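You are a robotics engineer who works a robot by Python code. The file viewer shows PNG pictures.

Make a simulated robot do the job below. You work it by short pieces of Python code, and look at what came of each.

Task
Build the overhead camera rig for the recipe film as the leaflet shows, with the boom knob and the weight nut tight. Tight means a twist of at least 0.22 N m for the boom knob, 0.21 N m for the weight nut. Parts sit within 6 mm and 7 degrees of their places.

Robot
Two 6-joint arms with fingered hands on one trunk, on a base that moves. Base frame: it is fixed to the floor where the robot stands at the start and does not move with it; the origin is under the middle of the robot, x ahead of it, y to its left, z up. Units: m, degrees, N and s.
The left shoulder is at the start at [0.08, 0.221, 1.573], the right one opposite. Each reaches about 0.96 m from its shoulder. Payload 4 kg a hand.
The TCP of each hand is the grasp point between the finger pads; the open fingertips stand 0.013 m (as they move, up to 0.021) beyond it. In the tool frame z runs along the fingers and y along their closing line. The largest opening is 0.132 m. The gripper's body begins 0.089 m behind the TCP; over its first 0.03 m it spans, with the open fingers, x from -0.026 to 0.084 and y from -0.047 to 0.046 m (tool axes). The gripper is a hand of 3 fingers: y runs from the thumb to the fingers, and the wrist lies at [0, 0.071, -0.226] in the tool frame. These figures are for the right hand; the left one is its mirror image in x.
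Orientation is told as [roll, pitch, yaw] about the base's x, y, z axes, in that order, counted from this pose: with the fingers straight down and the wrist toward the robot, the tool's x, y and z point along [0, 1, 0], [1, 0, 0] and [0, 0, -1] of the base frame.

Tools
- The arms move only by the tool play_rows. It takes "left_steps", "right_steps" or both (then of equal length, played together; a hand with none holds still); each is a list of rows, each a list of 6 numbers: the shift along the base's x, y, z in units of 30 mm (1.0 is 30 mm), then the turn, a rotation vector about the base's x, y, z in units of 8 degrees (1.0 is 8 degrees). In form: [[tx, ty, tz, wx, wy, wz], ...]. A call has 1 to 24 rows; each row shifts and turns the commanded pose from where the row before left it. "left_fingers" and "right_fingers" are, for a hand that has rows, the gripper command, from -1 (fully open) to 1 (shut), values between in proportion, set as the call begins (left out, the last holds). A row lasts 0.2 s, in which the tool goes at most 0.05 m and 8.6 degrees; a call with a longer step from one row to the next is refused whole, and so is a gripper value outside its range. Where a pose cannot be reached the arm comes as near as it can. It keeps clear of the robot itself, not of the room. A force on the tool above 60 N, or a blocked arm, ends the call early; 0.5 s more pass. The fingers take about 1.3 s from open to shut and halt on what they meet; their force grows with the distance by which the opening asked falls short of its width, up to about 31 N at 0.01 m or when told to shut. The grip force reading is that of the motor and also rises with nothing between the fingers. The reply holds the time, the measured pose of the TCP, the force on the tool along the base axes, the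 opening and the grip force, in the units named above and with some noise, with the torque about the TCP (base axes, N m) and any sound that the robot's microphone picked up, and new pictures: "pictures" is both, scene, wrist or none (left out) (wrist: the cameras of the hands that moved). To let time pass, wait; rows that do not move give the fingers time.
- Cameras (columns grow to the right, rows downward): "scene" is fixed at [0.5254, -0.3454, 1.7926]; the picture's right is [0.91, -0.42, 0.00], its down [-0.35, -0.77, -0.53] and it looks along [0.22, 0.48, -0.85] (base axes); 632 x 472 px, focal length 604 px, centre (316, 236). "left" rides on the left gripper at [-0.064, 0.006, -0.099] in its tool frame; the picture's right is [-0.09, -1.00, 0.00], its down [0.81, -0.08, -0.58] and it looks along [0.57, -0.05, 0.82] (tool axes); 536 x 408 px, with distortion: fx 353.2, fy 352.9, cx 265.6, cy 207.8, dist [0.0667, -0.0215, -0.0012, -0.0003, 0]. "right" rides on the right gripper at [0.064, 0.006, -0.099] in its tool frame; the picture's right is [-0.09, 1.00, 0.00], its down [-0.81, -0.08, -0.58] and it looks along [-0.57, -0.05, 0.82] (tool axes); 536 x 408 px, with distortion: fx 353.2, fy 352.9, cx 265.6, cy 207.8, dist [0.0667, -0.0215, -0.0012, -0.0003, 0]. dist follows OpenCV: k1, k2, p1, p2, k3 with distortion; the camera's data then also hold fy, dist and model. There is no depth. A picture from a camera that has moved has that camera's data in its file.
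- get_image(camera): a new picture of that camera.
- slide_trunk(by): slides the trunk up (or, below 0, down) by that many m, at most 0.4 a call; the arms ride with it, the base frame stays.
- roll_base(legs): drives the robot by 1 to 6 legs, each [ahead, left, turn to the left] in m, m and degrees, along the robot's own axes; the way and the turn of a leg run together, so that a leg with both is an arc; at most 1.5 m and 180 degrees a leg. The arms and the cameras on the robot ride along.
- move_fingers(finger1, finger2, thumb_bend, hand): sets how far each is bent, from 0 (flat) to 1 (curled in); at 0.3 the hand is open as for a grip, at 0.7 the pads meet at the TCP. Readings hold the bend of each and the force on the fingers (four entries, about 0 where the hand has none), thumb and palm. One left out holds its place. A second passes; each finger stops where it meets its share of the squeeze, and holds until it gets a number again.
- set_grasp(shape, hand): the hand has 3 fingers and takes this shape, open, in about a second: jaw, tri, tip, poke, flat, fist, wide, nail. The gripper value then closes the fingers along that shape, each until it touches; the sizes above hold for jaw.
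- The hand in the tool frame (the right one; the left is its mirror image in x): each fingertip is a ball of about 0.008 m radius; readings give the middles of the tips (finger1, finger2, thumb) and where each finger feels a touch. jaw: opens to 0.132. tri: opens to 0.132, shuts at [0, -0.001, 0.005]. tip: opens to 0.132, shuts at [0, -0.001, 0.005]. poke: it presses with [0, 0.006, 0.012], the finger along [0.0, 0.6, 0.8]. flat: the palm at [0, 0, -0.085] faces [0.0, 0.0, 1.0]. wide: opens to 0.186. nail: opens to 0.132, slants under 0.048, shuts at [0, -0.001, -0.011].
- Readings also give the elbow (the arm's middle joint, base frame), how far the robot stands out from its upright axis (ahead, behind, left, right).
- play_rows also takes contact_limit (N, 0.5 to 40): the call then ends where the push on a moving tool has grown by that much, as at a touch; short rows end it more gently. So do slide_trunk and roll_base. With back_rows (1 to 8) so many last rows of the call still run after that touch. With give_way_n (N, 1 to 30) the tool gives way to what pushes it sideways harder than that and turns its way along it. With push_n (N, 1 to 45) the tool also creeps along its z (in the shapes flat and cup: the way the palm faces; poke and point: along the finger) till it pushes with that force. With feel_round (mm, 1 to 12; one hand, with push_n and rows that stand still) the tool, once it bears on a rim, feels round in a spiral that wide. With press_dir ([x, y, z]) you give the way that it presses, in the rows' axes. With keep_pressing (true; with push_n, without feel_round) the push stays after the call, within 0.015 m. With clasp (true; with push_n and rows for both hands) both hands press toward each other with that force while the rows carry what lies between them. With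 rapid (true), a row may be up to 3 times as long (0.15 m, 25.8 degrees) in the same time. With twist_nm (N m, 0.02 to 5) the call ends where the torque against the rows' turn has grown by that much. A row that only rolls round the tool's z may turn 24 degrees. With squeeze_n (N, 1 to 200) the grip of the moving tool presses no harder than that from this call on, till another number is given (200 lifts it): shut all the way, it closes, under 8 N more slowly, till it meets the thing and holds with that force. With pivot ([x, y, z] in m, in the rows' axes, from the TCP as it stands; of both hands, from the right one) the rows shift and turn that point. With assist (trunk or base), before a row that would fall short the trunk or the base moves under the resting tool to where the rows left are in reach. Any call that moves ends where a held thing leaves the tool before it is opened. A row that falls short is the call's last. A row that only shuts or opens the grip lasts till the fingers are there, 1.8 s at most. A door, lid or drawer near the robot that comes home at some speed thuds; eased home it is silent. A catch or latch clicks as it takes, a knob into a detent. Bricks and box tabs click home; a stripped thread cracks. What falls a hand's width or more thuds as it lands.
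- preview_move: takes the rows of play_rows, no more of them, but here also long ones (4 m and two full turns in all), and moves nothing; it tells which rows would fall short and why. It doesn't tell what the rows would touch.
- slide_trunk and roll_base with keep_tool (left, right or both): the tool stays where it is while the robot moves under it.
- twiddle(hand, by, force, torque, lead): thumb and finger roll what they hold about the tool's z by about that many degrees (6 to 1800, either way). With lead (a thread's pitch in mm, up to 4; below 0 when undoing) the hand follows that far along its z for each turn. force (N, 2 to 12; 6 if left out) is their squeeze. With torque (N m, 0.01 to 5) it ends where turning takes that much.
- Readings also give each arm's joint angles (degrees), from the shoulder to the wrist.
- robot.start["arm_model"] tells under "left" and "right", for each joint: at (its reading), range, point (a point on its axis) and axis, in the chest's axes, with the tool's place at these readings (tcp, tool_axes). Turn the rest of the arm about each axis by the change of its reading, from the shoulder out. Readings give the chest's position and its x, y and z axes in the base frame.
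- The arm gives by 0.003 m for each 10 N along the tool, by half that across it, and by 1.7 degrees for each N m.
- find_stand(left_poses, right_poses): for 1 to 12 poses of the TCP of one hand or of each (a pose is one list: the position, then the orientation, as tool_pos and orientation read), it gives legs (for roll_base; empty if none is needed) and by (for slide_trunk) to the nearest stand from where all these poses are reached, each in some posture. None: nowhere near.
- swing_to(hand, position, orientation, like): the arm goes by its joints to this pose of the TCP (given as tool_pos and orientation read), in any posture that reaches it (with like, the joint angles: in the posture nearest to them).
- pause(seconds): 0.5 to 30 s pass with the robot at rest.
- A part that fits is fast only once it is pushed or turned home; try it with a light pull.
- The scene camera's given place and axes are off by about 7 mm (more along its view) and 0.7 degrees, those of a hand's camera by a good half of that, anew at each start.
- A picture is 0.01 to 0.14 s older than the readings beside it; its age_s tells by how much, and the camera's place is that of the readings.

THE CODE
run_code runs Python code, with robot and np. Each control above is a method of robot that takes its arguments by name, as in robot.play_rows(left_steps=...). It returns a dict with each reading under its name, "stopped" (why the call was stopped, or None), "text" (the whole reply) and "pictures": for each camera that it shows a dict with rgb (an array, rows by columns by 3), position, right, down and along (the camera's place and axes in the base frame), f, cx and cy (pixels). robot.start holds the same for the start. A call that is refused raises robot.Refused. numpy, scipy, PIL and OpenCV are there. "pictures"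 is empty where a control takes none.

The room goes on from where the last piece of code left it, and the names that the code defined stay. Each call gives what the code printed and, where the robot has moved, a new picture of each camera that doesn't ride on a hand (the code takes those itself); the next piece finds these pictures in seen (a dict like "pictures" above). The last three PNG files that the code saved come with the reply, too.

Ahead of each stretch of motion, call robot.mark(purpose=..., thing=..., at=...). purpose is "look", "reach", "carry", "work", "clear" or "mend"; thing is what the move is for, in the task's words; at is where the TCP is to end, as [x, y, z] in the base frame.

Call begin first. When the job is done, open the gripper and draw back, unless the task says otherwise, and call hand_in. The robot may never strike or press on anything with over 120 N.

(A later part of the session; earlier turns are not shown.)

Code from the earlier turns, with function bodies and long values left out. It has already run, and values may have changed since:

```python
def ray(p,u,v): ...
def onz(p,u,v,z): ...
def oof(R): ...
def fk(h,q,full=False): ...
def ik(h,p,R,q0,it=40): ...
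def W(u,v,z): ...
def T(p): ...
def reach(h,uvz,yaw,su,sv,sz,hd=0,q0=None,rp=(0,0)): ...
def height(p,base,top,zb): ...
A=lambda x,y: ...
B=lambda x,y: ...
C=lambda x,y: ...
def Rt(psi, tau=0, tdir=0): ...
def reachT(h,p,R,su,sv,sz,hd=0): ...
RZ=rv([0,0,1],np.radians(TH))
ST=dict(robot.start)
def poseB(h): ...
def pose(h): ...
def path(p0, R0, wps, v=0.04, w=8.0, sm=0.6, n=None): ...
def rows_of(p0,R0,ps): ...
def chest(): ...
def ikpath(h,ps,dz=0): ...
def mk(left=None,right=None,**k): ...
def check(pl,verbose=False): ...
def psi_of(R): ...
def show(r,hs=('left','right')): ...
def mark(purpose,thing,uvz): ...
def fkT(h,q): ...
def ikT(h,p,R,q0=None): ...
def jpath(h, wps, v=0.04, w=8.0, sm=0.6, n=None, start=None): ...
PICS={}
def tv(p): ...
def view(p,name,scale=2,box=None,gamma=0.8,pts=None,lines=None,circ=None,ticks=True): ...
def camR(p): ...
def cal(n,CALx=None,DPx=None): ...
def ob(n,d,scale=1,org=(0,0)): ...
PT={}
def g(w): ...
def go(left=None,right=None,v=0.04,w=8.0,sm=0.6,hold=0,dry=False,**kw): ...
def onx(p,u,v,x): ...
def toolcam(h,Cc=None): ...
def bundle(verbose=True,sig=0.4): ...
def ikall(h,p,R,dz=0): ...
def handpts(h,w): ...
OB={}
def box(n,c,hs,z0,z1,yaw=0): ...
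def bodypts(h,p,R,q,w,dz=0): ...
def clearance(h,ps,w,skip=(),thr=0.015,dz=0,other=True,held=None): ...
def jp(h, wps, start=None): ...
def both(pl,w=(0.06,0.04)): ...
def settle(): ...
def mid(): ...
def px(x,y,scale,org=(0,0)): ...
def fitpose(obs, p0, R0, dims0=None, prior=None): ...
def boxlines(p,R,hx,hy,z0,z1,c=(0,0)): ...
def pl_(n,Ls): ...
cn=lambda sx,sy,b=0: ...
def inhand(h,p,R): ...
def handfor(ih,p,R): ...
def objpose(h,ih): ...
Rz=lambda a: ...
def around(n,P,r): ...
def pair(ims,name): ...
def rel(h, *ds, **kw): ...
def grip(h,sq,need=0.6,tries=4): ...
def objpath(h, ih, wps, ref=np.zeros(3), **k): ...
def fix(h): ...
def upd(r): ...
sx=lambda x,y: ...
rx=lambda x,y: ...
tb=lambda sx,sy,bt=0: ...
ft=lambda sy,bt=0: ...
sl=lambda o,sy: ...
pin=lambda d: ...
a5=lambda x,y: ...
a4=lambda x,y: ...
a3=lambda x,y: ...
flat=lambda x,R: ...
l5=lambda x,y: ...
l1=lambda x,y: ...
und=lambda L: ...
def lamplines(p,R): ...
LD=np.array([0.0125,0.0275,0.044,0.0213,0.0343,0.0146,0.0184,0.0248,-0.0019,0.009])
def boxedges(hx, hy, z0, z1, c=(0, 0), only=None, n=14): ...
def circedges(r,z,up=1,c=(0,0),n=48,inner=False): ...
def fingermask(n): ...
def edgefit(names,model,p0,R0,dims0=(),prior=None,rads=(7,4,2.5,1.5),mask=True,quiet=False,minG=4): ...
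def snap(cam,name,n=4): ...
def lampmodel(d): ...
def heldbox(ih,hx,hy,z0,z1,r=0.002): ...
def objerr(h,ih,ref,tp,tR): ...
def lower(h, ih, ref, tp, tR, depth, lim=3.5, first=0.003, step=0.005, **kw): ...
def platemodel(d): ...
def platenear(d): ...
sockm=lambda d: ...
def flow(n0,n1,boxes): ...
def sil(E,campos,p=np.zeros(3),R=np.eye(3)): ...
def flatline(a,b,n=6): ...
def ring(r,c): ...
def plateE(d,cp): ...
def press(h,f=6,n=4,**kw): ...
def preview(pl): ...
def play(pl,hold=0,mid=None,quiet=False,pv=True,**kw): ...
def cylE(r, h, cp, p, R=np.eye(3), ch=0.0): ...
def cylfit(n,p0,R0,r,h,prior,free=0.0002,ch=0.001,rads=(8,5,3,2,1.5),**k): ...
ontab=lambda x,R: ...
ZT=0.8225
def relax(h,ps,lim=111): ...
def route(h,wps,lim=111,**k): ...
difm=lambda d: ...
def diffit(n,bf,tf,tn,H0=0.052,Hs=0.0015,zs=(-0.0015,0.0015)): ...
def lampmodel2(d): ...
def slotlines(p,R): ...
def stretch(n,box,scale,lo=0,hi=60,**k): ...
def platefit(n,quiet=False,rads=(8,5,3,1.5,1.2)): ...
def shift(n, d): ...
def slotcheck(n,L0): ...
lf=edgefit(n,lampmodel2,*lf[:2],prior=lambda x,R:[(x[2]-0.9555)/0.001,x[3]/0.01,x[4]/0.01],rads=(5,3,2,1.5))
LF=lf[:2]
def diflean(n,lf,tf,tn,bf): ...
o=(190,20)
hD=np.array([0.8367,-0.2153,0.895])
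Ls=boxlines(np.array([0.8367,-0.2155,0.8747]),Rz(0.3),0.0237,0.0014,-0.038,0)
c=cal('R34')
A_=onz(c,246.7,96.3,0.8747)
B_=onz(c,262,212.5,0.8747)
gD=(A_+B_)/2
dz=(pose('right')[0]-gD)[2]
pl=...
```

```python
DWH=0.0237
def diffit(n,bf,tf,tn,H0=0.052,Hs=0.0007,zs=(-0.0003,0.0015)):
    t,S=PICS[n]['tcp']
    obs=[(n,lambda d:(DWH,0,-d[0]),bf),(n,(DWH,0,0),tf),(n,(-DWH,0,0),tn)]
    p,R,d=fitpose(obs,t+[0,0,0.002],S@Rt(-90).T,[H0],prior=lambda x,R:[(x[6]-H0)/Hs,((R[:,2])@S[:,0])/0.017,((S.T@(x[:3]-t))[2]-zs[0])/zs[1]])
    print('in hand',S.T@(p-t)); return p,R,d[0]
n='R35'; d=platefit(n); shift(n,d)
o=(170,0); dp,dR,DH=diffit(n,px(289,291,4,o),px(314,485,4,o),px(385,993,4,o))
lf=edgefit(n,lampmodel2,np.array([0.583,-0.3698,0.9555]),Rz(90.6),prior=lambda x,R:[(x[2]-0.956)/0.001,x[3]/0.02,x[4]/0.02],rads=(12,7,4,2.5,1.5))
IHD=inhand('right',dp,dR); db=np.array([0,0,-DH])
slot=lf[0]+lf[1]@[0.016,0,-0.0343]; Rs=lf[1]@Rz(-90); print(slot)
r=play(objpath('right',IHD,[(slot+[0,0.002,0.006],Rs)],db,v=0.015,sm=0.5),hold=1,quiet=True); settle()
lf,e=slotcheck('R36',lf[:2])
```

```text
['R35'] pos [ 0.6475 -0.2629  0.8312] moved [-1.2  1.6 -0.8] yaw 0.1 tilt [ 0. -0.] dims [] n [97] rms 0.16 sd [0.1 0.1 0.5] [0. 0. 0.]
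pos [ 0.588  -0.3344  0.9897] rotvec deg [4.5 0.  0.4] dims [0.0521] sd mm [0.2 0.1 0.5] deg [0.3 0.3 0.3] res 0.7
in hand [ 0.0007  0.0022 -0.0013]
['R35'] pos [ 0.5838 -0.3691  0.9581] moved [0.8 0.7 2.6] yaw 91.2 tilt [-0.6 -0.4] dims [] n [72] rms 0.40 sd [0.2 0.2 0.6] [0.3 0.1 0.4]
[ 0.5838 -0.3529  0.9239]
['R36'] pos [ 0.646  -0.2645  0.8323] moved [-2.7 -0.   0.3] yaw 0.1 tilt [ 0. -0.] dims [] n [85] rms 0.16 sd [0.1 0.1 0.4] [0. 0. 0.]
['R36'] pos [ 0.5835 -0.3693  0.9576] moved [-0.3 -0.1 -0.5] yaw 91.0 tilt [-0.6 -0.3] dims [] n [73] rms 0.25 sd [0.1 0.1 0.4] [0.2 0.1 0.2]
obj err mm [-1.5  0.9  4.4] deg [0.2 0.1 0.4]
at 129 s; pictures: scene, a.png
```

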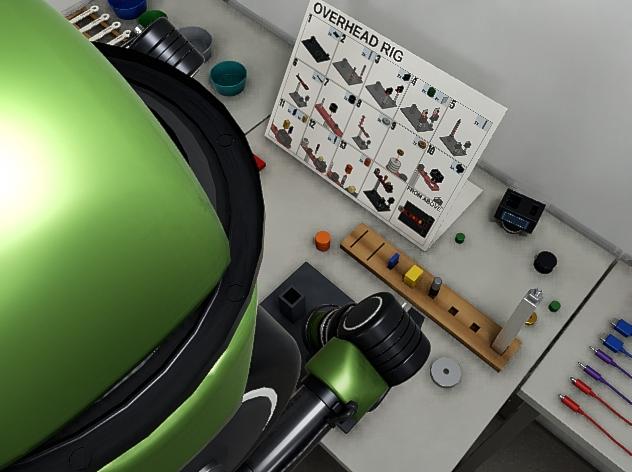

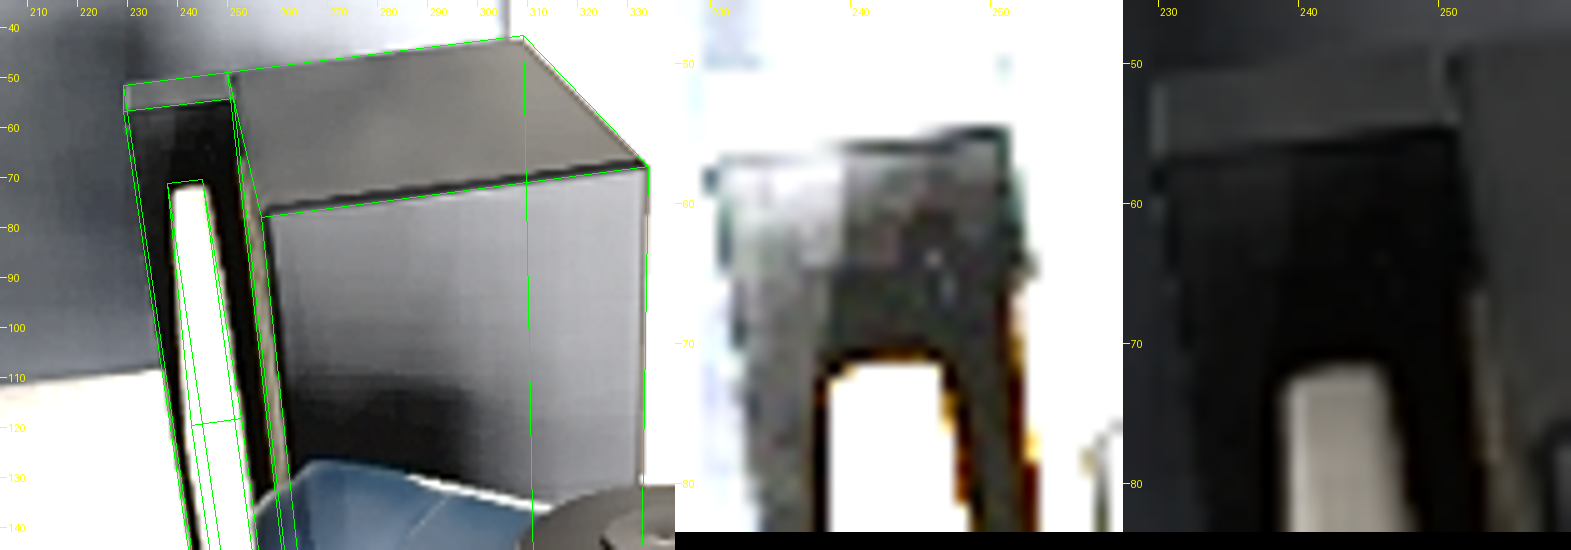

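```python
r=rel('right',(0.0013,-0.0006,-0.0006),(0,0,-0.0014),*[(0,0,-0.002)]*6,contact_limit=2.5); settle()
lf,e=slotcheck('R37',lf[:2])
```

```text
STOPPED: stopped in row 7 (right hand): the force on the tool changed by as much as was asked; the commanded pose now lies on the row's line, as far along as the tool got
t=131.2 right uvz [ 0.5811 -0.3529  0.9721] psi -89.3 z [ 0.009 -0.066 -0.998] F [ 0.2 -0.3  2.3] M [ 0.01 -0.02  0.  ] w 0.0001 gf 11.8 ff [5.6, 5.4, 0.1, 0.1, 11.3, 0.1] q [  3 -25 121  36 -96  90]
  > right joints allow a turn about the tool's z of: [70.0, -30.0]
  > stopped in row 7 (right hand): the force on the tool changed by as much as was asked; the commanded pose now lies on the row's line, as far along as the tool got
  > right_touch: [[0.0118, 0.002, 0.0035], [-0.0118, 0.0027, 0.0046], [-0.0001, 0.001, 0.0038]]
['R37'] pos [ 0.6473 -0.2644  0.832 ] moved [-1.4  0.1  0. ] yaw 0.1 tilt [-0. -0.] dims [] n [90] rms 0.16 sd [0.1 0.1 0.4] [0. 0. 0.]
['R37'] pos [ 0.5825 -0.3691  0.9576] moved [-1.   0.1  0.1] yaw 91.1 tilt [-1.4  0.1] dims [] n [73] rms 0.31 sd [0.1 0.1 0.4] [0.2 0.1 0.2]
obj err mm [ 0.6 -1.4 -1.8] deg [0.6 0.8 0.3]
at 132 s; pictures: scene, a.png
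```

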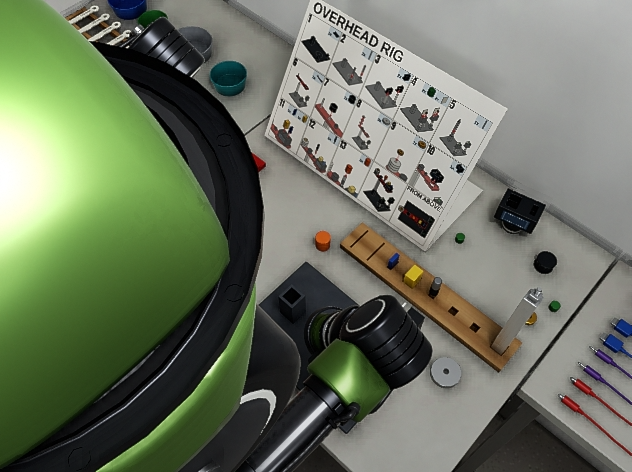

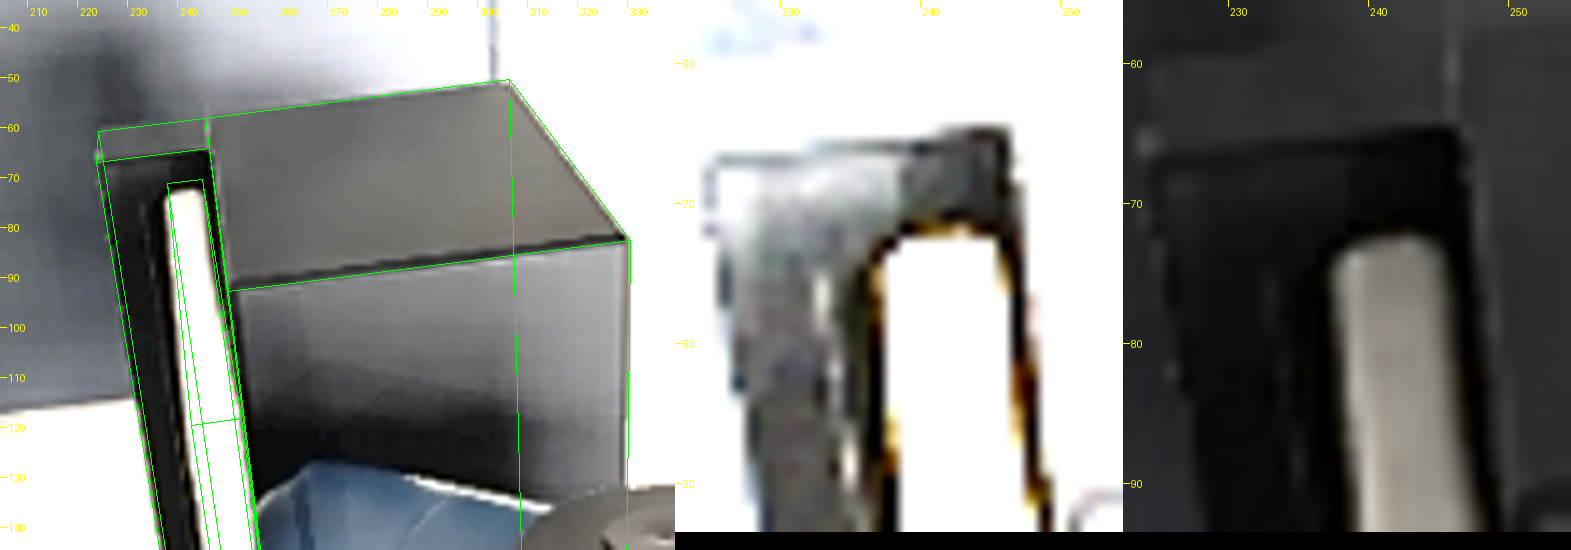

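```python
mark('mend','second diffuser',(0.583,-0.353,0.968))
r=rel('right',(-0.0005,0.0005,0.0018),(-0.0009,0.0008,0.0002),(0,0,0)); settle()
lf,e=slotcheck('R38',lf[:2])
```

```text
t=132.4 right uvz [ 0.5814 -0.3524  0.9733] psi -89.3 z [ 0.01  -0.069 -0.998] F [ 0.4 -0.4 -0.4] M [-0.03  0.04  0.  ] w 0.0001 gf 11.9 ff [5.4, 5.2, 0.0, 0.0, 10.7, 0.0] q [  3 -26 122  36 -96  90]
  > right joints allow a turn about the tool's z of: [70.0, -30.0]
  > right_touch: [[0.0116, 0.0019, 0.0034], [-0.012, 0.0024, 0.0037], [-0.0007, -0.0005, 0.0039]]
['R38'] pos [ 0.6491 -0.265   0.8312] moved [ 0.4 -0.5 -0.8] yaw 0.1 tilt [-0.  0.] dims [] n [85] rms 0.16 sd [0.1 0.1 0.4] [0. 0. 0.]
['R38'] pos [ 0.5833 -0.3689  0.9575] moved [ 0.8  0.2 -0.1] yaw 91.2 tilt [-0.8 -0.1] dims [] n [76] rms 0.34 sd [0.1 0.1 0.4] [0.2 0.1 0.2]
obj err mm [-1.2 -0.7  0.3] deg [0.3 0.2 0.1]
at 133 s; pictures: scene, a.png
```

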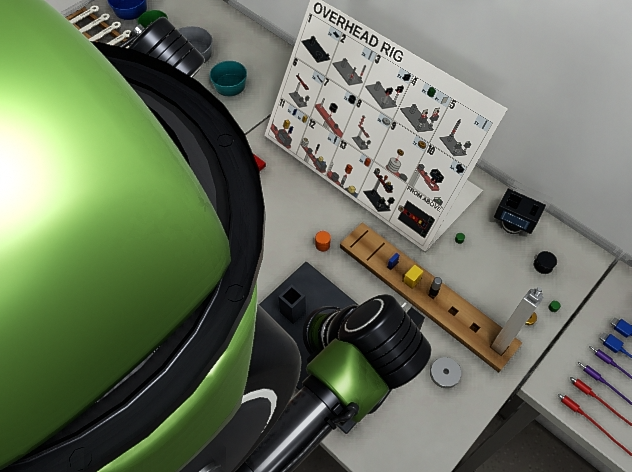

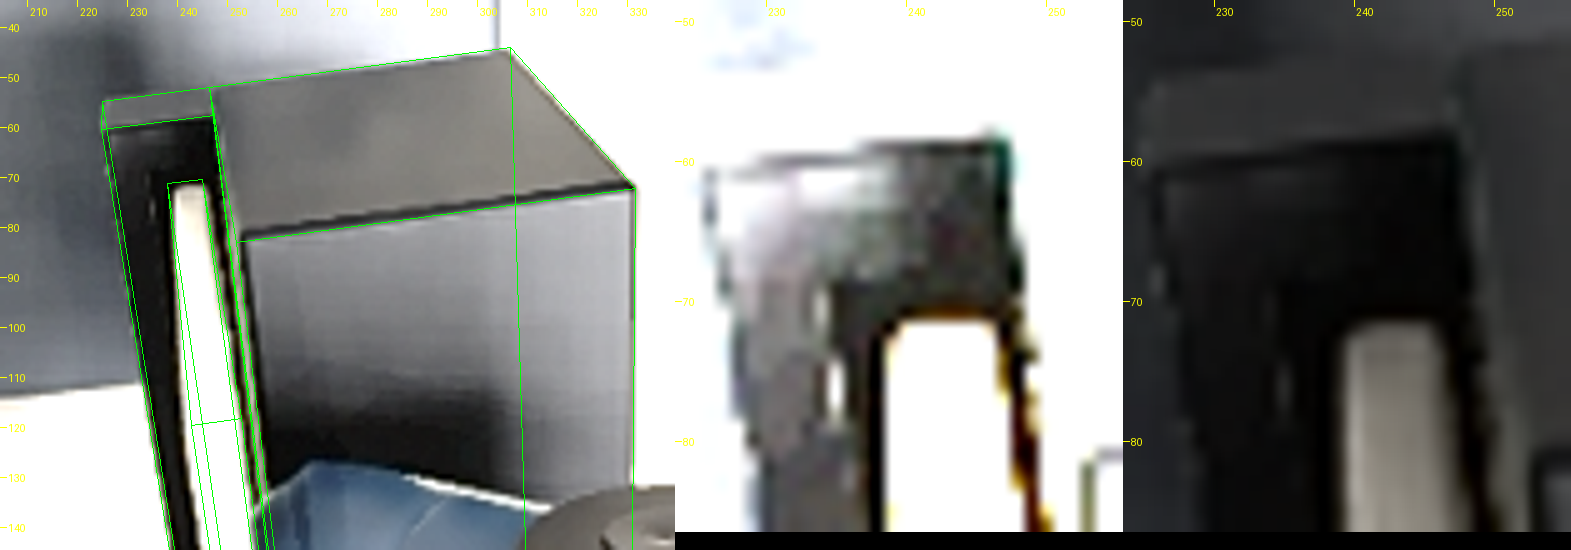

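```python
r=rel('right',(0.0003,0.0015,0),(0,0,0),(0,0,-0.001),(0,0,-0.0015),*[(0,0,-0.002)]*3,contact_limit=2.5); settle()
lf,e=slotcheck('R39',lf[:2])
```

```text
STOPPED: stopped in row 7 (right hand): the force on the tool changed by as much as was asked; the commanded pose now lies on the row's line, as far along as the tool got
t=135.1 right uvz [ 0.581  -0.3506  0.9681] psi -89.3 z [ 0.009 -0.068 -0.998] F [ 0.5 -0.   0.8] M [ 0.06  0.01 -0.01] w 0.0002 gf 12.1 ff [5.8, 5.8, 0.1, 0.0, 11.6, 0.0] q [  2 -25 121  36 -95  90]
  > right joints allow a turn about the tool's z of: [70.0, -30.0]
  > stopped in row 7 (right hand): the force on the tool changed by as much as was asked; the commanded pose now lies on the row's line, as far along as the tool got
  > right_touch: [[0.011, 0.0015, 0.0048], [-0.0119, 0.0023, 0.0043], [0.0004, -0.0008, 0.0041]]
['R39'] pos [ 0.6482 -0.2634  0.8317] moved [-0.5  1.1 -0.3] yaw 0.1 tilt [0. 0.] dims [] n [86] rms 0.18 sd [0.1 0.1 0.4] [0. 0. 0.]
['R39'] pos [ 0.5829 -0.369   0.9577] moved [-0.3 -0.   0.2] yaw 91.1 tilt [-0.8 -0.1] dims [] n [67] rms 0.27 sd [0.1 0.1 0.4] [0.2 0.1 0.3]
obj err mm [-0.9  1.9 -4.9] deg [0.5 0.2 0.1]
at 136 s; pictures: scene, a.png
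```

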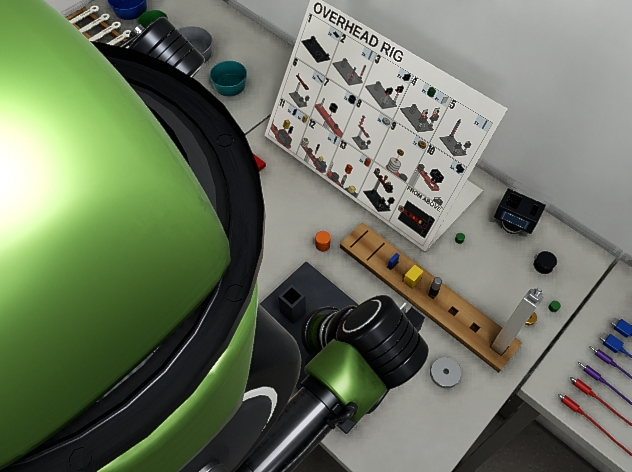

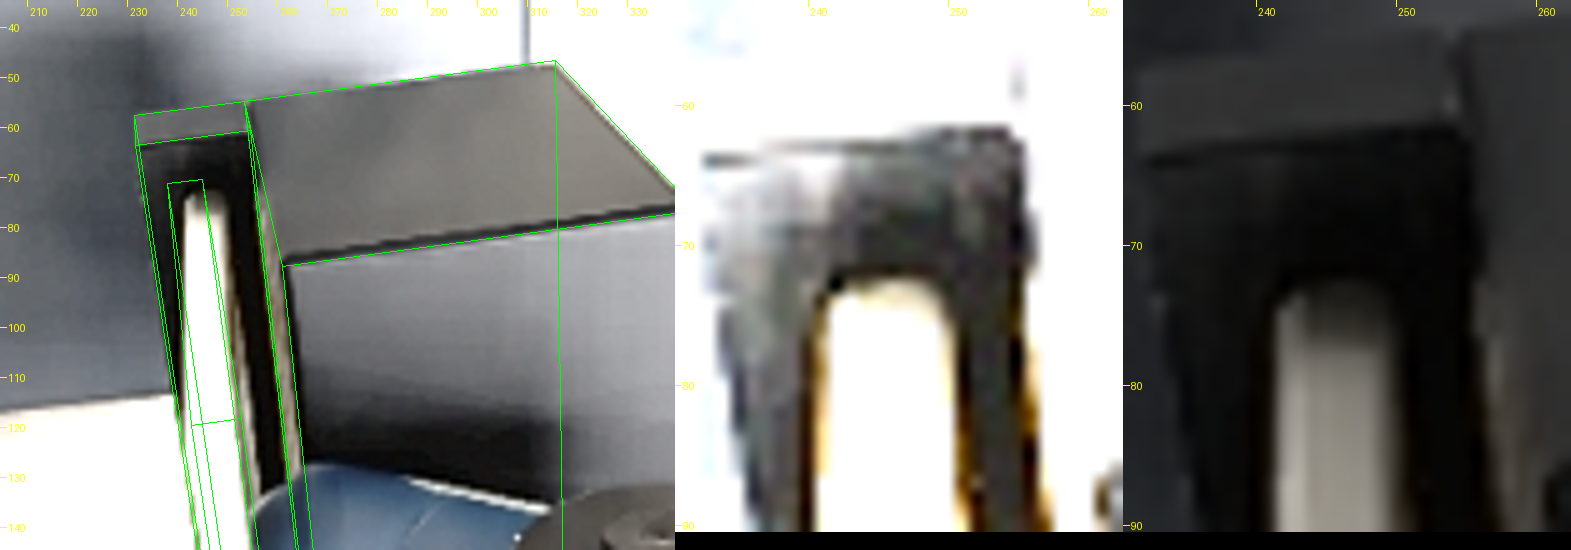

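```python
mark('clear','second diffuser',pose('right')[0]+[0,0,0.03])
r=upd(robot.play_rows(right_steps=[[0]*6],right_fingers=g(0.015))); show(r,['right']); LN=lf[:2]
box('difN',(0.583,-0.351),(0.024,0.004),0.913,0.966); box('table2',(1.0,-1.0),(0.18,0.44),0.7,0.84)
box('nut',(0.922,-0.489),(0.013,0.013),ZT,0.835); box('knob',(1.027,-0.45),(0.018,0.018),ZT,0.85); box('cam',(1.075,-0.352),(0.024,0.038),ZT,0.90,12)
def posecheck(h,p,R,w,dz,skip=(),seed=None):
    S=ikall(h,p,R,dz) if seed is None else [seed]; out=[]
    for q in S:
        c,Rc=chest(); q,e=ik(h,Rc.T@(RZ@np.array(p)-c-[0,0,dz]),Rc.T@RZ@R,q); X,r_,k=bodypts(h,np.array(p),R,q,w,dz); b={}
        for n,(cc,hs,Rb) in OB.items():
            if n in skip: continue
            d=np.abs((X-cc)@Rb)-hs; dist=np.linalg.norm(np.maximum(d,0),axis=1)+np.minimum(d.max(1),0)-r_; j=dist.argmin()
            if dist[j]<0.025: b[n]=(round(float(dist[j])*1000),['finger','palm','wrist','cam','forearm','upper'][int(k[j])])
        out.append((q.round().astype(int).tolist(),b))
    return out
print(ST['chest position'])
for psi in(-90,-100,-115,-130):
    for dz in(-0.14,-0.18): print('g2',psi,dz,posecheck('right',(0.971,-0.5093,0.837),Rt(psi),0.026,dz,('g2','table')))
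for psi,tau,td in((-170,0,0),(-160,0,0),(-165,8,90),(-155,8,90),(-160,10,45),(-160,12,20)):
    for dz in(-0.12,): print('g1',psi,tau,td,dz,posecheck('right',(0.974,-0.311,0.837),Rt(psi,tau,td),0.026,dz,('g1','table')))
for nm,pp in(('F',(0.715,-0.370,0.975)),('N',(0.583,-0.371,0.975))):
    for psi in(-150,-160):
        for dz in(0,-0.06,-0.12): print(nm,psi,dz,ikall('right',pp,Rt(psi),dz))
```

```text
t=137.0 right uvz [ 0.5802 -0.3484  0.969 ] psi -89.4 z [ 0.01  -0.067 -0.998] F [ 1.2 -0.4  0.8] M [ 0.01 -0.03  0.02] w 0.0152 gf 0.1 ff [0.9, 0.0, 0.1, 0.1, 0.1, 0.1] q [  2 -26 121  36 -95  90]
  > right joints allow a turn about the tool's z of: [70.0, -30.0]
  > right_touch: [[0.0081, 0.0138, 0.014], -, -]
[0.3263, -0.0574, 1.5601]
g2 -90 -0.14 []
g2 -90 -0.18 [([17, 50, 27, 38, -91, 70], {'table2': (5, 'finger')})]
g2 -100 -0.14 []
g2 -100 -0.18 [([17, 45, 37, 40, -89, 80], {'stud': (18, 'forearm'), 'knob': (20, 'finger'), 'nut': (25, 'finger'), 'table2': (4, 'finger')})]
g2 -115 -0.14 [([17, 43, 35, 41, -76, 88], {'stud': (22, 'forearm'), 'knob': (11, 'finger'), 'nut': (18, 'finger'), 'table2': (4, 'finger')})]
g2 -115 -0.18 [([17, 40, 47, 40, -83, 94], {'col': (22, 'forearm'), 'stud': (10, 'forearm'), 'knob': (11, 'finger'), 'nut': (18, 'finger'), 'table2': (4, 'finger')})]
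g2 -130 -0.14 [([17, 37, 45, 39, -69, 104], {'col': (23, 'forearm'), 'stud': (9, 'forearm'), 'knob': (5, 'finger'), 'nut': (12, 'finger'), 'table2': (6, 'finger')})]
g2 -130 -0.18 [([17, 36, 55, 37, -75, 109], {'col': (13, 'forearm'), 'stud': (2, 'forearm'), 'knob': (5, 'finger'), 'nut': (12, 'finger'), 'table2': (6, 'finger')})]
g1 -170 0 0 -0.12 []
g1 -160 0 0 -0.12 [([-6, 29, 55, 12, -46, 161], {'cam': (21, 'finger'), 'leaflet': (-7, 'palm')})]
g1 -165 8 90 -0.12 [([-3, 28, 56, 19, -45, 163], {'cam': (13, 'finger'), 'leaflet': (11, 'palm')})]
g1 -155 8 90 -0.12 [([-2, 29, 54, 28, -47, 148], {'cam': (21, 'finger'), 'leaflet': (11, 'palm')})]
g1 -160 10 45 -0.12 [([-3, 24, 62, 24, -41, 154], {'cam': (21, 'finger'), 'leaflet': (11, 'palm')})]
g1 -160 12 20 -0.12 [([-5, 21, 65, 20, -37, 155], {'leaflet': (5, 'palm')})]
F -150 0 [[2, -13, 112, 22, -65, 145]]
F -150 -0.06 [[2, -12, 121, 20, -74, 149]]
F -150 -0.12 [[2, -9, 128, 20, -85, 153]]
F -160 0 [[0, -14, 112, 14, -61, 158]]
F -160 -0.06 [[0, -13, 121, 13, -71, 161]]
F -160 -0.12 [[0, -10, 129, 12, -82, 163]]
N -150 0 [[4, -34, 126, 24, -59, 140]]
N -150 -0.06 [[4, -34, 136, 22, -68, 145]]
N -150 -0.12 [[4, -32, 145, 21, -79, 149]]
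N -160 0 [[0, -35, 126, 15, -54, 156]]
N -160 -0.06 [[0, -35, 136, 14, -64, 159]]
N -160 -0.12 [[0, -33, 145, 13, -75, 161]]
at 137 s; pictures: scene
```

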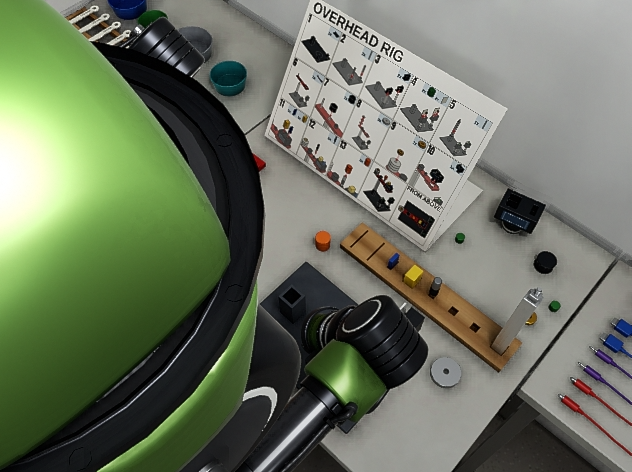

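```python
box('table2',(1.0,-1.0),(0.18,0.445),0.7,0.826)
p,R=pose('right'); RG=Rt(-103); hG=np.array([0.971,-0.5093,0.997])
wr=[(p+[0,0,0.03],R,0.016),((0.66,-0.45,1.0),Rt(-95,3,0)),((0.76,-0.60,1.0),Rt(-100)),((0.92,-0.59,1.0),RG),(hG,RG)]
pl={'right':route('right',wr,v=0.045)}; clearance('right',pl['right'],0.026,thr=0.04)
mark('reach','first green knob',(0.971,-0.5093,0.837))
r=play(pl,right_fingers=g(0.015)); 
r=upd(robot.slide_trunk(by=-0.125)); show(r); 
```

```text
right 16 rows; short: [] qmin [   2  -25   32   36 -111   78] qmax [ 34  46 124  41 -84  93] | near: {'pN': (31, 0, 'finger'), 'lampN': (8, 0, 'finger'), 'pinN': (2, 0, 'finger'), 'difN': (7, 0, 'finger')}
t=141.8 right uvz [ 0.9695 -0.5081  0.997 ] psi -102.8 z [-0.002 -0.003 -1.   ] F [-0.3 -0.4  0.6] M [0.   0.01 0.02] w 0.0148 gf 0.1 ff [0.1, 0.0, 0.1, 0.0, 0.0, 0.0] q [ 17  43  38  40 -86  81]
  > right joints allow a turn about the tool's z of: [80.0, -10.0]
t=143.9 left uvz [0.7011 0.0901 0.9265] psi -90.1 z [ 0.209  0.003 -0.978] F [ 0.4 -0.1 -0.1] M [ 0.    0.01 -0.01] w 0.0431 gf 0.0 ff [0.0, 0.0, 0.1, 0.0, 0.1, 0.1] q [  -6  -12  123  -42 -100  -92]
t=143.9 right uvz [ 0.9695 -0.5087  0.8707] psi -102.7 z [-0.002 -0.003 -1.   ] F [-0.5 -0.4  0.1] M [0.   0.01 0.01] w 0.0148 gf 0.0 ff [0.0, 0.1, 0.0, 0.0, 0.0, 0.1] q [ 17  43  38  40 -86  81]
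at 144 s; pictures: scene
```

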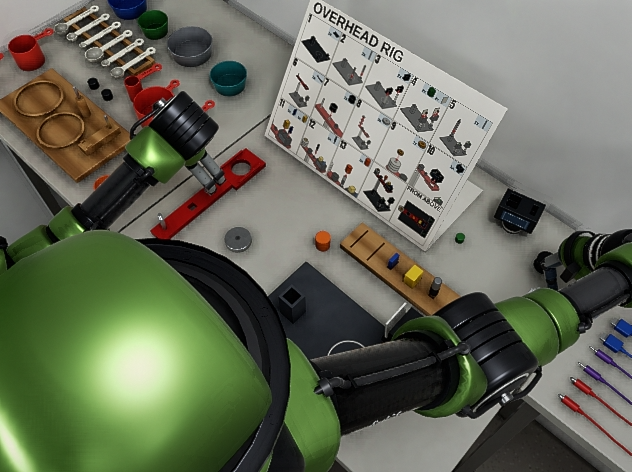

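```python
settle(); snap('right','R40',8); snap('left','L40',8)
GR,GH=0.0082,0.0133
a=cylfit('R40',(0.971,-0.5093,0.8358),np.eye(3),GR,GH,lambda x,R:flat(x,R)+[(x[2]-0.8358)/0.002],free=0.00005,rads=(10,6,3,2,1.5))
def cyllines(p,R,r,h): 
    th=np.linspace(0,2*np.pi,40); C_=np.c_[r*np.cos(th),r*np.sin(th),0*th]; return [C_@R.T+p,(C_-[0,0,h])@R.T+p]
pair([view(PICS['R40'],None,1.7,lines=pl_('R40',cyllines(a[0],a[1],GR,GH)),gamma=0.7),view(PICS['L40'],None,1.7,gamma=0.7)],'a.png')
```

```text
['R40'] pos [ 0.9713 -0.5128  0.8381] moved [ 0.3 -3.5  2.3] yaw 0.0 tilt [-0.  0.] dims [0.0082 0.0133] n [34] rms 0.36 sd [0.6 0.3 1.7] [0.1 0.1 0.1]
at 144 s; pictures: scene, a.png
```

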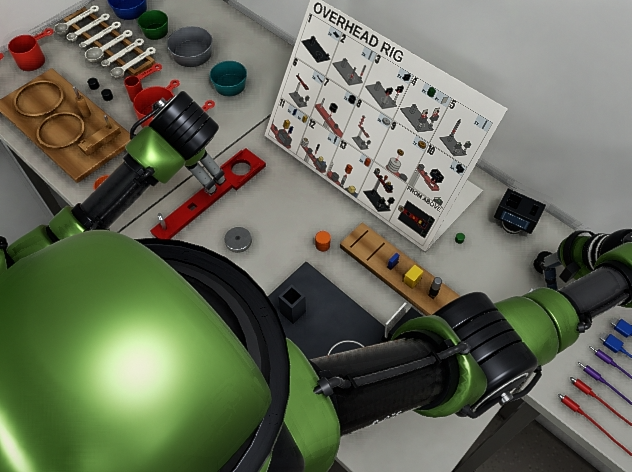

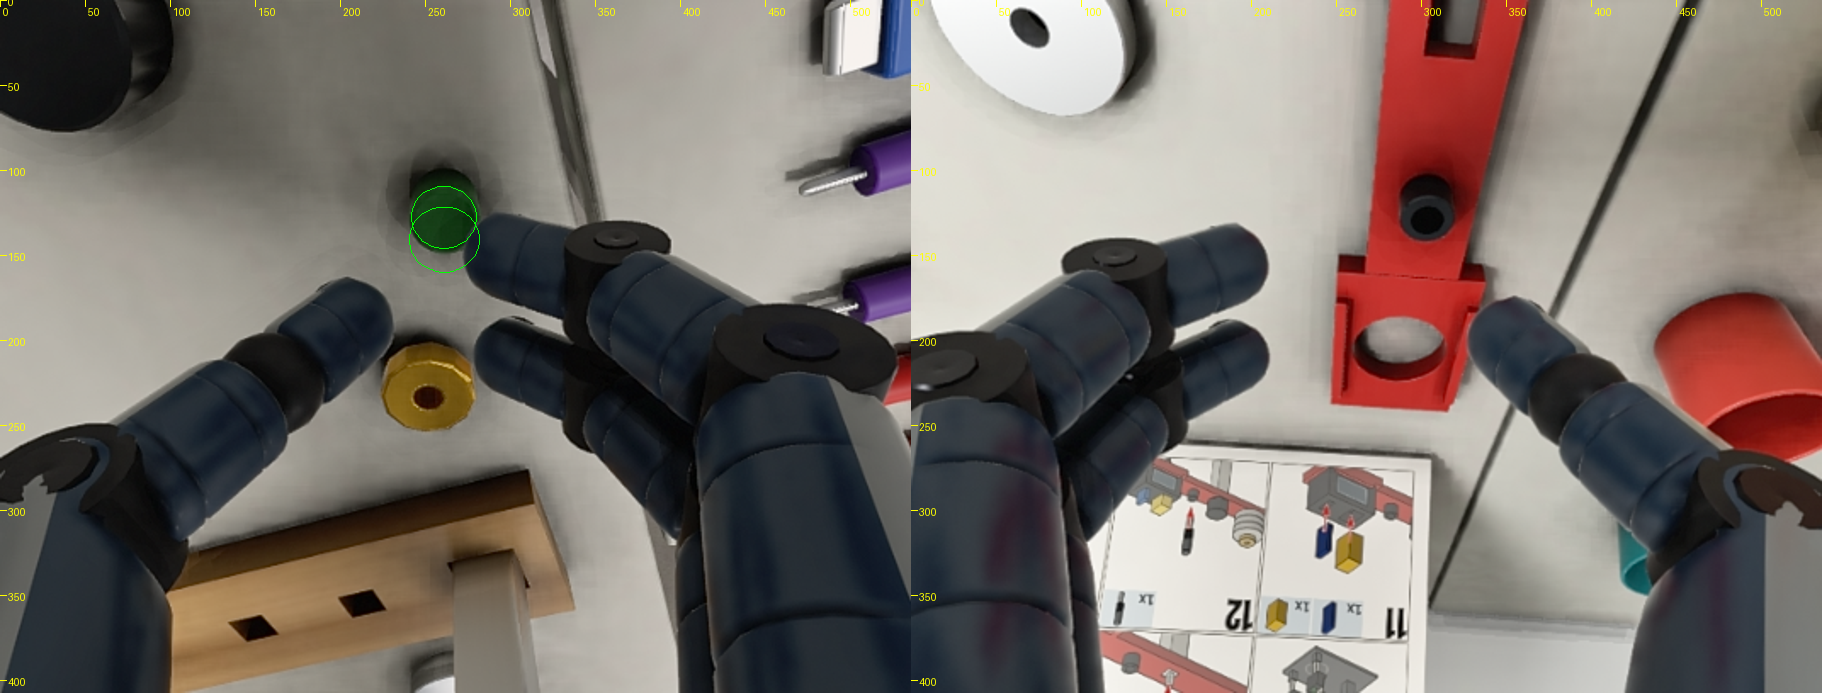

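```python
a=cylfit('R40',onz(cal('R40'),260.5,130,0.8358),np.eye(3),GR,GH,lambda x,R:flat(x,R)+[(x[2]-0.8358)/0.002],free=0.00005,rads=(4,3,2,1.5))
print(onz(cal('R40'),428/1.7-.5,397/1.7-.5,0.8333),PT['nut'])
view(PICS['R40'],'a.png',5,(200,80,320,270),lines=pl_('R40',cyllines(a[0],a[1],GR,GH)),gamma=0.6)
```

```text
['R40'] pos [ 0.9754 -0.5143  0.8381] moved [ 0.6 -0.4  2.3] yaw -0.0 tilt [-0.  0.] dims [0.0082 0.0133] n [45] rms 0.29 sd [0.3 0.1 0.9] [0.1 0.1 0.1]
[ 0.9244 -0.4921  0.8333] [ 0.9229 -0.4896  0.8333]
at 144 s; pictures: a.png
```

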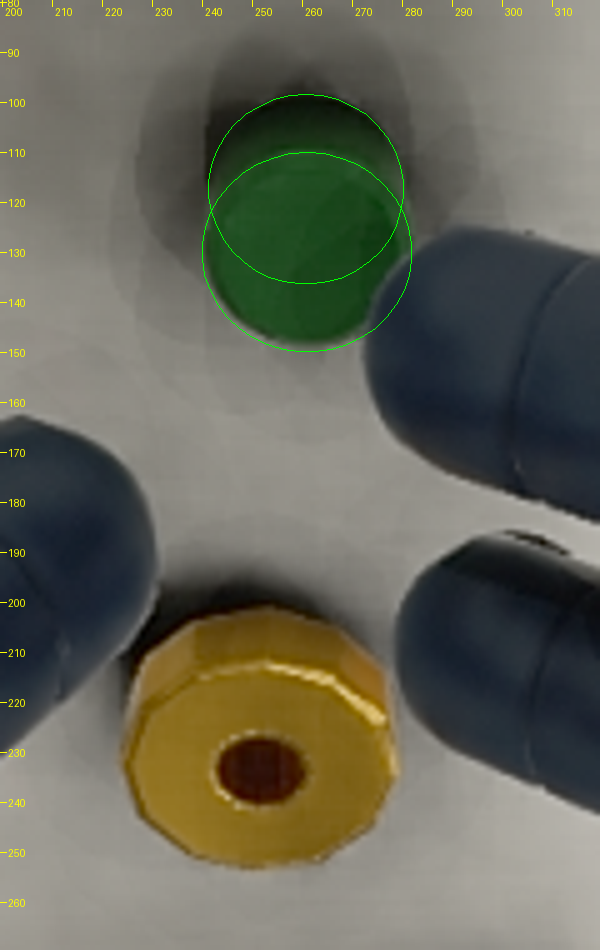

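```python
def pickknob(K,R,name,sq=9):
    gp=np.r_[K[:2],0]-0.0027*np.r_[R[:2,1],0]
    r=go(right=[(gp+[0,0,0.848],R)],v=0.015,sm=0.5,quiet=True,right_fingers=g(0.026),hold=1)
    e=pose('right')[0]-gp; print('xy err',e[:2])
    r=rel('right',(-e[0]*0.7,-e[1]*0.7,-0.004),(0,0,-0.004),(0,0,-0.003),(0,0,-0.002),(0,0,-0.002),contact_limit=3)
    snap('right',name,4); return gp
gp=pickknob(a[0],RG,'R41'); print(pose('right')[0]-gp, ST['right_finger forces'])
view(PICS['R41'],'a.png',3,(150,80,380,280),gamma=0.6)
```

```text
right 3 rows IK worst 2.5 mm [2] [ 17.  47.  14.  40. -83.  72.] [ 17.  53.  31.  41. -75.  79.] [ 17.  53.  14.  41. -75.  72.]
Traceback (most recent call last):
  File "code101", line 8, in <module>
    gp=pickknob(a[0],RG,'R41'); print(pose('right')[0]-gp, ST['right_finger forces'])
  File "code101", line 4, in pickknob
    r=go(right=[(gp+[0,0,0.848],R)],v=0.015,sm=0.5,quiet=True,right_fingers=g(0.026),hold=1)
  File "code17", line 11, in go
    if not dry: raise RuntimeError('path falls short')
                ^^^^^^^^^^^^^^^^^^^^^^^^^^^^^^^^^^^^^^
RuntimeError: path falls short
at 144 s; pictures: none, as the robot has not moved
```

```python
def pickknob(K,R,name,zend=0.8335):
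    gp=np.r_[K[:2],0]-0.0027*np.r_[R[:2,1],0]
    p,_=pose('right'); r=go(right=[(gp+[0,0,p[2]],R)],v=0.01,sm=0.4,quiet=True,right_fingers=g(0.026),hold=2)
    print('xy err',(pose('right')[0]-gp)[:2])
    r=upd(robot.slide_trunk(by=zend-pose('right')[0][2],contact_limit=3)); show(r,['right'])
    snap('right',name,4); return gp
gp=pickknob(a[0],RG,'R41'); print(pose('right')[0]-gp, ST['right_finger forces'],ST['chest position'])
view(PICS['R41'],'a.png',3,(150,80,380,280),gamma=0.6)
```

```text
xy err [-0.0017  0.0017]
t=148.4 right uvz [ 0.9744 -0.5109  0.8347] psi -103.2 z [ 0.003  0.003 -1.   ] F [0.6 0.9 1.8] M [0.04 0.   0.04] w 0.0262 gf 0.1 ff [0.0, 0.0, 0.1, 0.0, 2.4, 0.1] q [ 18  46  33  40 -84  80]
  > right_touch: [-, -, [-0.001, -0.0238, 0.0142]]
[-0.0016  0.0007  0.8347] [0.0, 0.0, 0.1, 0.0, 2.4, 0.1] [0.3289, -0.0589, 1.3992]
at 148 s; pictures: scene, a.png
```

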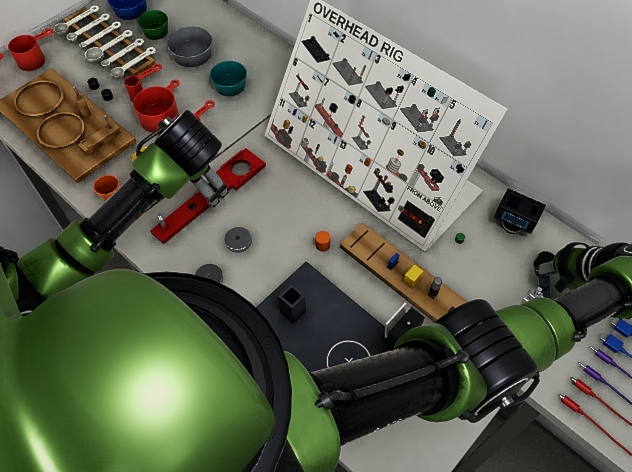

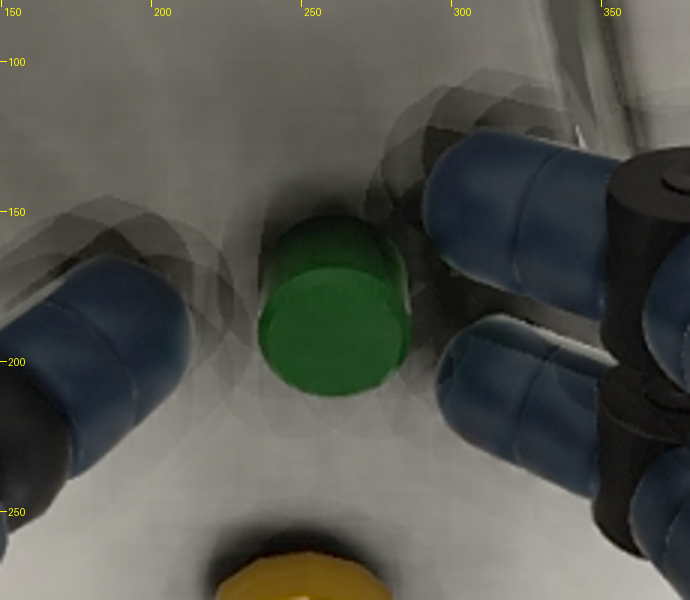

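```python
a=cylfit('R41',onz(cal('R41'),260.5,190,0.8345),np.eye(3),GR,GH,lambda x,R:flat(x,R)+[(x[2]-0.8345)/0.001],free=0.00005,rads=(4,3,2,1.5)); IHG=inhand('right',a[0],a[1]); print(IHG[0])
if abs(IHG[0][0])<0.0025:
    ok=grip('right',9)
    snap('right','R42',4)
    if ok:
        mark('carry','first green knob',(0.715,-0.37,0.97)); OB.pop('g2')
        r=upd(robot.slide_trunk(by=0.15)); settle(); show(r,['right']); snap('right','R43',8)
        pair([view(PICS['R42'],None,5,(190,110,330,250),gamma=0.6),view(PICS['R43'],None,5,(190,110,330,250),gamma=0.6)],'a.png')
```

```text
['R41'] pos [ 0.974  -0.5141  0.836 ] moved [-0.2 -0.2  1.5] yaw 0.0 tilt [-0.  0.] dims [0.0082 0.0133] n [55] rms 0.35 sd [0.3 0.1 0.5] [0.1 0.1 0.1]
[ 0.0003  0.0032 -0.0013]
t=149.8 right uvz [ 0.9756 -0.5102  0.8344] psi -103.3 z [ 0.002  0.003 -1.   ] F [-0.2  0.8  1.8] M [ 0.01 -0.    0.  ] w 0.0084 gf 9.6 ff [4.3, 5.2, 0.0, 0.1, 8.8, 0.0] q [ 18  46  33  40 -84  80]
  > right joints allow a turn about the tool's z of: [80.0, -10.0]
  > right_touch: [[0.0074, 0.0072, 0.0039], [-0.0081, 0.0087, 0.0055], [0.0003, -0.0063, 0.0054]]
[[0.012, 0.0104, 0.0047], [-0.0119, 0.0124, 0.0051], [-0.0005, -0.0105, 0.0034]]
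t=152.8 right uvz [ 0.9758 -0.5105  0.9827] psi -103.2 z [ 0.001  0.005 -1.   ] F [-0.6  0.6  0.2] M [ 0.02 -0.03  0.01] w 0.0085 gf 8.8 ff [4.4, 4.6, 0.0, 0.0, 8.0, 0.1] q [ 18  45  34  40 -84  80]
  > right_touch: [[0.0067, 0.0067, 0.0041], [-0.007, 0.0095, 0.0044], [-0.0006, -0.0051, 0.0043]]
at 153 s; pictures: scene, a.png
```

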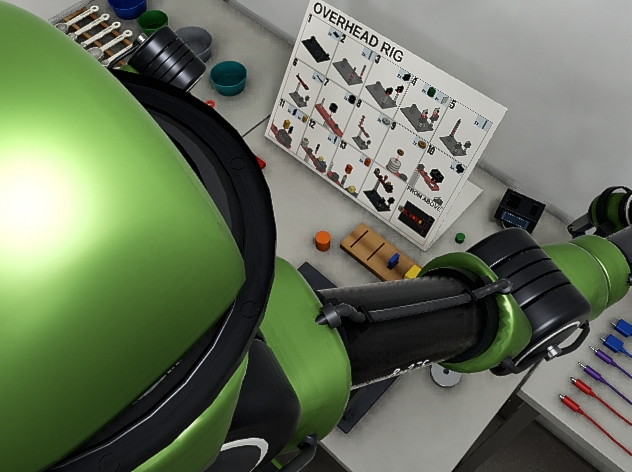

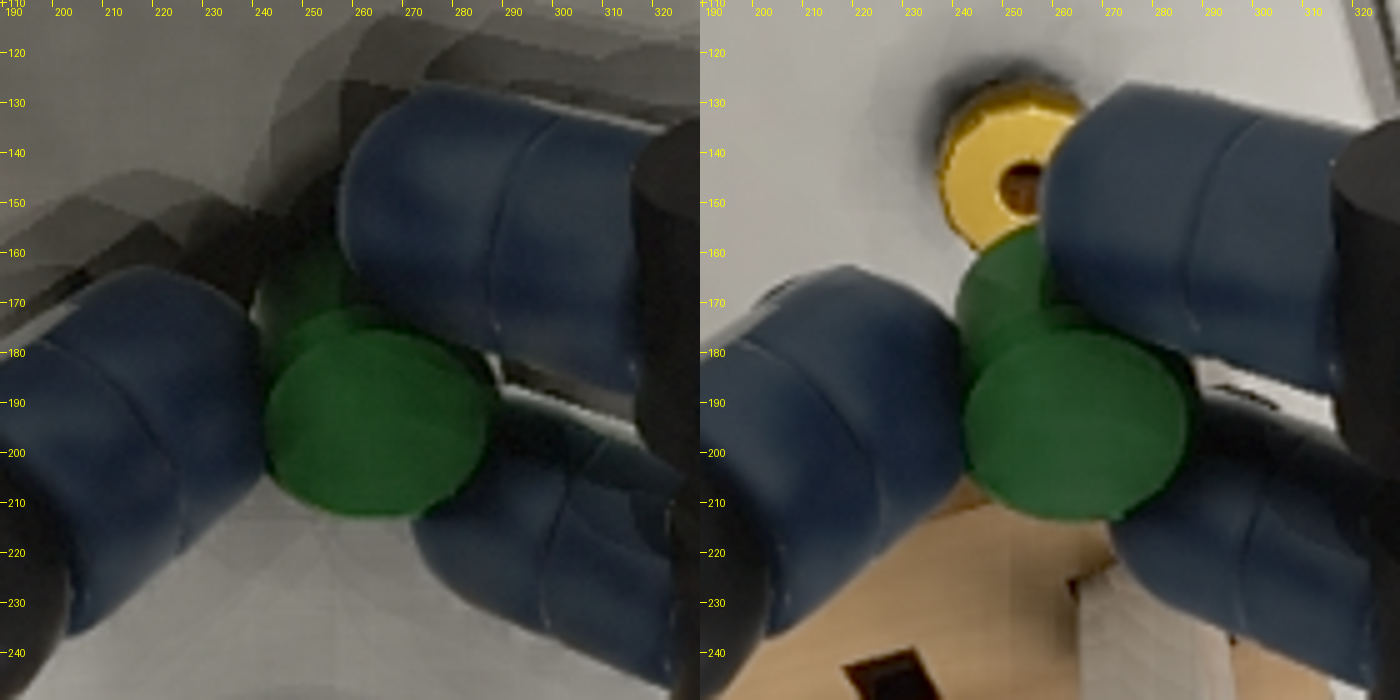

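```python
def toolpt(h,u,v,z):
    o,d=ray(toolcam(h),u,v); return o+d*(z-o[2])/d[2]
kt=toolpt('right',264.7,194.6,-0.0013); print(kt); IHG=(kt,Rt(-103).T); gb=np.array([0,0,-GH])
pinF=LF[0]+LF[1]@[-0.0019,0,0.009]; RK=Rt(-156)
off=RK@np.array([0,0.006,0])
tp=pinF+[0,0,0.02+GH]-RK@kt+off
wr=[((0.93,-0.585,0.99),Rt(-105)),((0.77,-0.585,1.0),Rt(-115)),((0.715,-0.47,1.005),Rt(-140)),(tp,RK,0.03)]
pl={'right':route('right',wr,v=0.045)}; clearance('right',pl['right'],0.01,thr=0.03)
r=play(pl,hold=1); settle(); n='R44'; snap('right',n,12); d=platefit(n); shift(n,d)
def lampback(d):
    b,a,H=LD[:3]; return boxedges(b,a,-H,0,only=('top',))+boxedges(b,a,-H,0,only=('side',))[2:]+[boxedges(b,a,-H,0,only=('bot',))[2]]
lf=edgefit(n,lampback,*LF,prior=lambda x,R:[(x[2]-0.9565)/0.001,x[3]/0.01,x[4]/0.01],rads=(7,4,2,1.5))
view(PICS[n],'a.png',4,(140,40,380,260),gamma=0.55,lines=pl_(n,lamplines(*lf[:2])[1:2]+lamplines(*lf[:2])[-1:]))
```

```text
[-0.0005  0.0042 -0.0013]
right 13 rows; short: [] qmin [   1  -14   34   17 -103   79] qmax [ 32  45 118  41 -68 154] | near: {'lampF': (29, 12, 'finger'), 'pinF': (22, 12, 'finger'), 'difF': (21, 12, 'finger')}
t=156.6 right uvz [ 0.7141 -0.37    0.9971] psi -155.8 z [ 0.002 -0.001 -1.   ] F [ 0.3 -1.3  0.3] M [-0.02  0.02 -0.01] w 0.0073 gf 9.4 ff [4.3, 5.1, 0.0, 0.0, 7.3, 0.0] q [  1 -14 119  17 -68 154]
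  > right joints allow a turn about the tool's z of: [10.0, -80.0]
  > right_touch: [[0.0063, 0.0068, 0.0044], [-0.0064, 0.0066, 0.004], [0.0008, -0.0056, 0.0033]]
['R44'] pos [ 0.6485 -0.2628  0.8301] moved [-0.2  1.7 -1.9] yaw 0.1 tilt [-0.  0.] dims [] n [133] rms 0.14 sd [0.2 0.1 0.2] [0. 0. 0.]
['R44'] pos [ 0.7147 -0.3694  0.9554] moved [-0.7 -1.4 -1.4] yaw 90.9 tilt [0.1 0.7] dims [] n [65] rms 0.25 sd [0.1 0.2 0.5] [0.2 0.2 0.3]
at 157 s; pictures: scene, a.png
```

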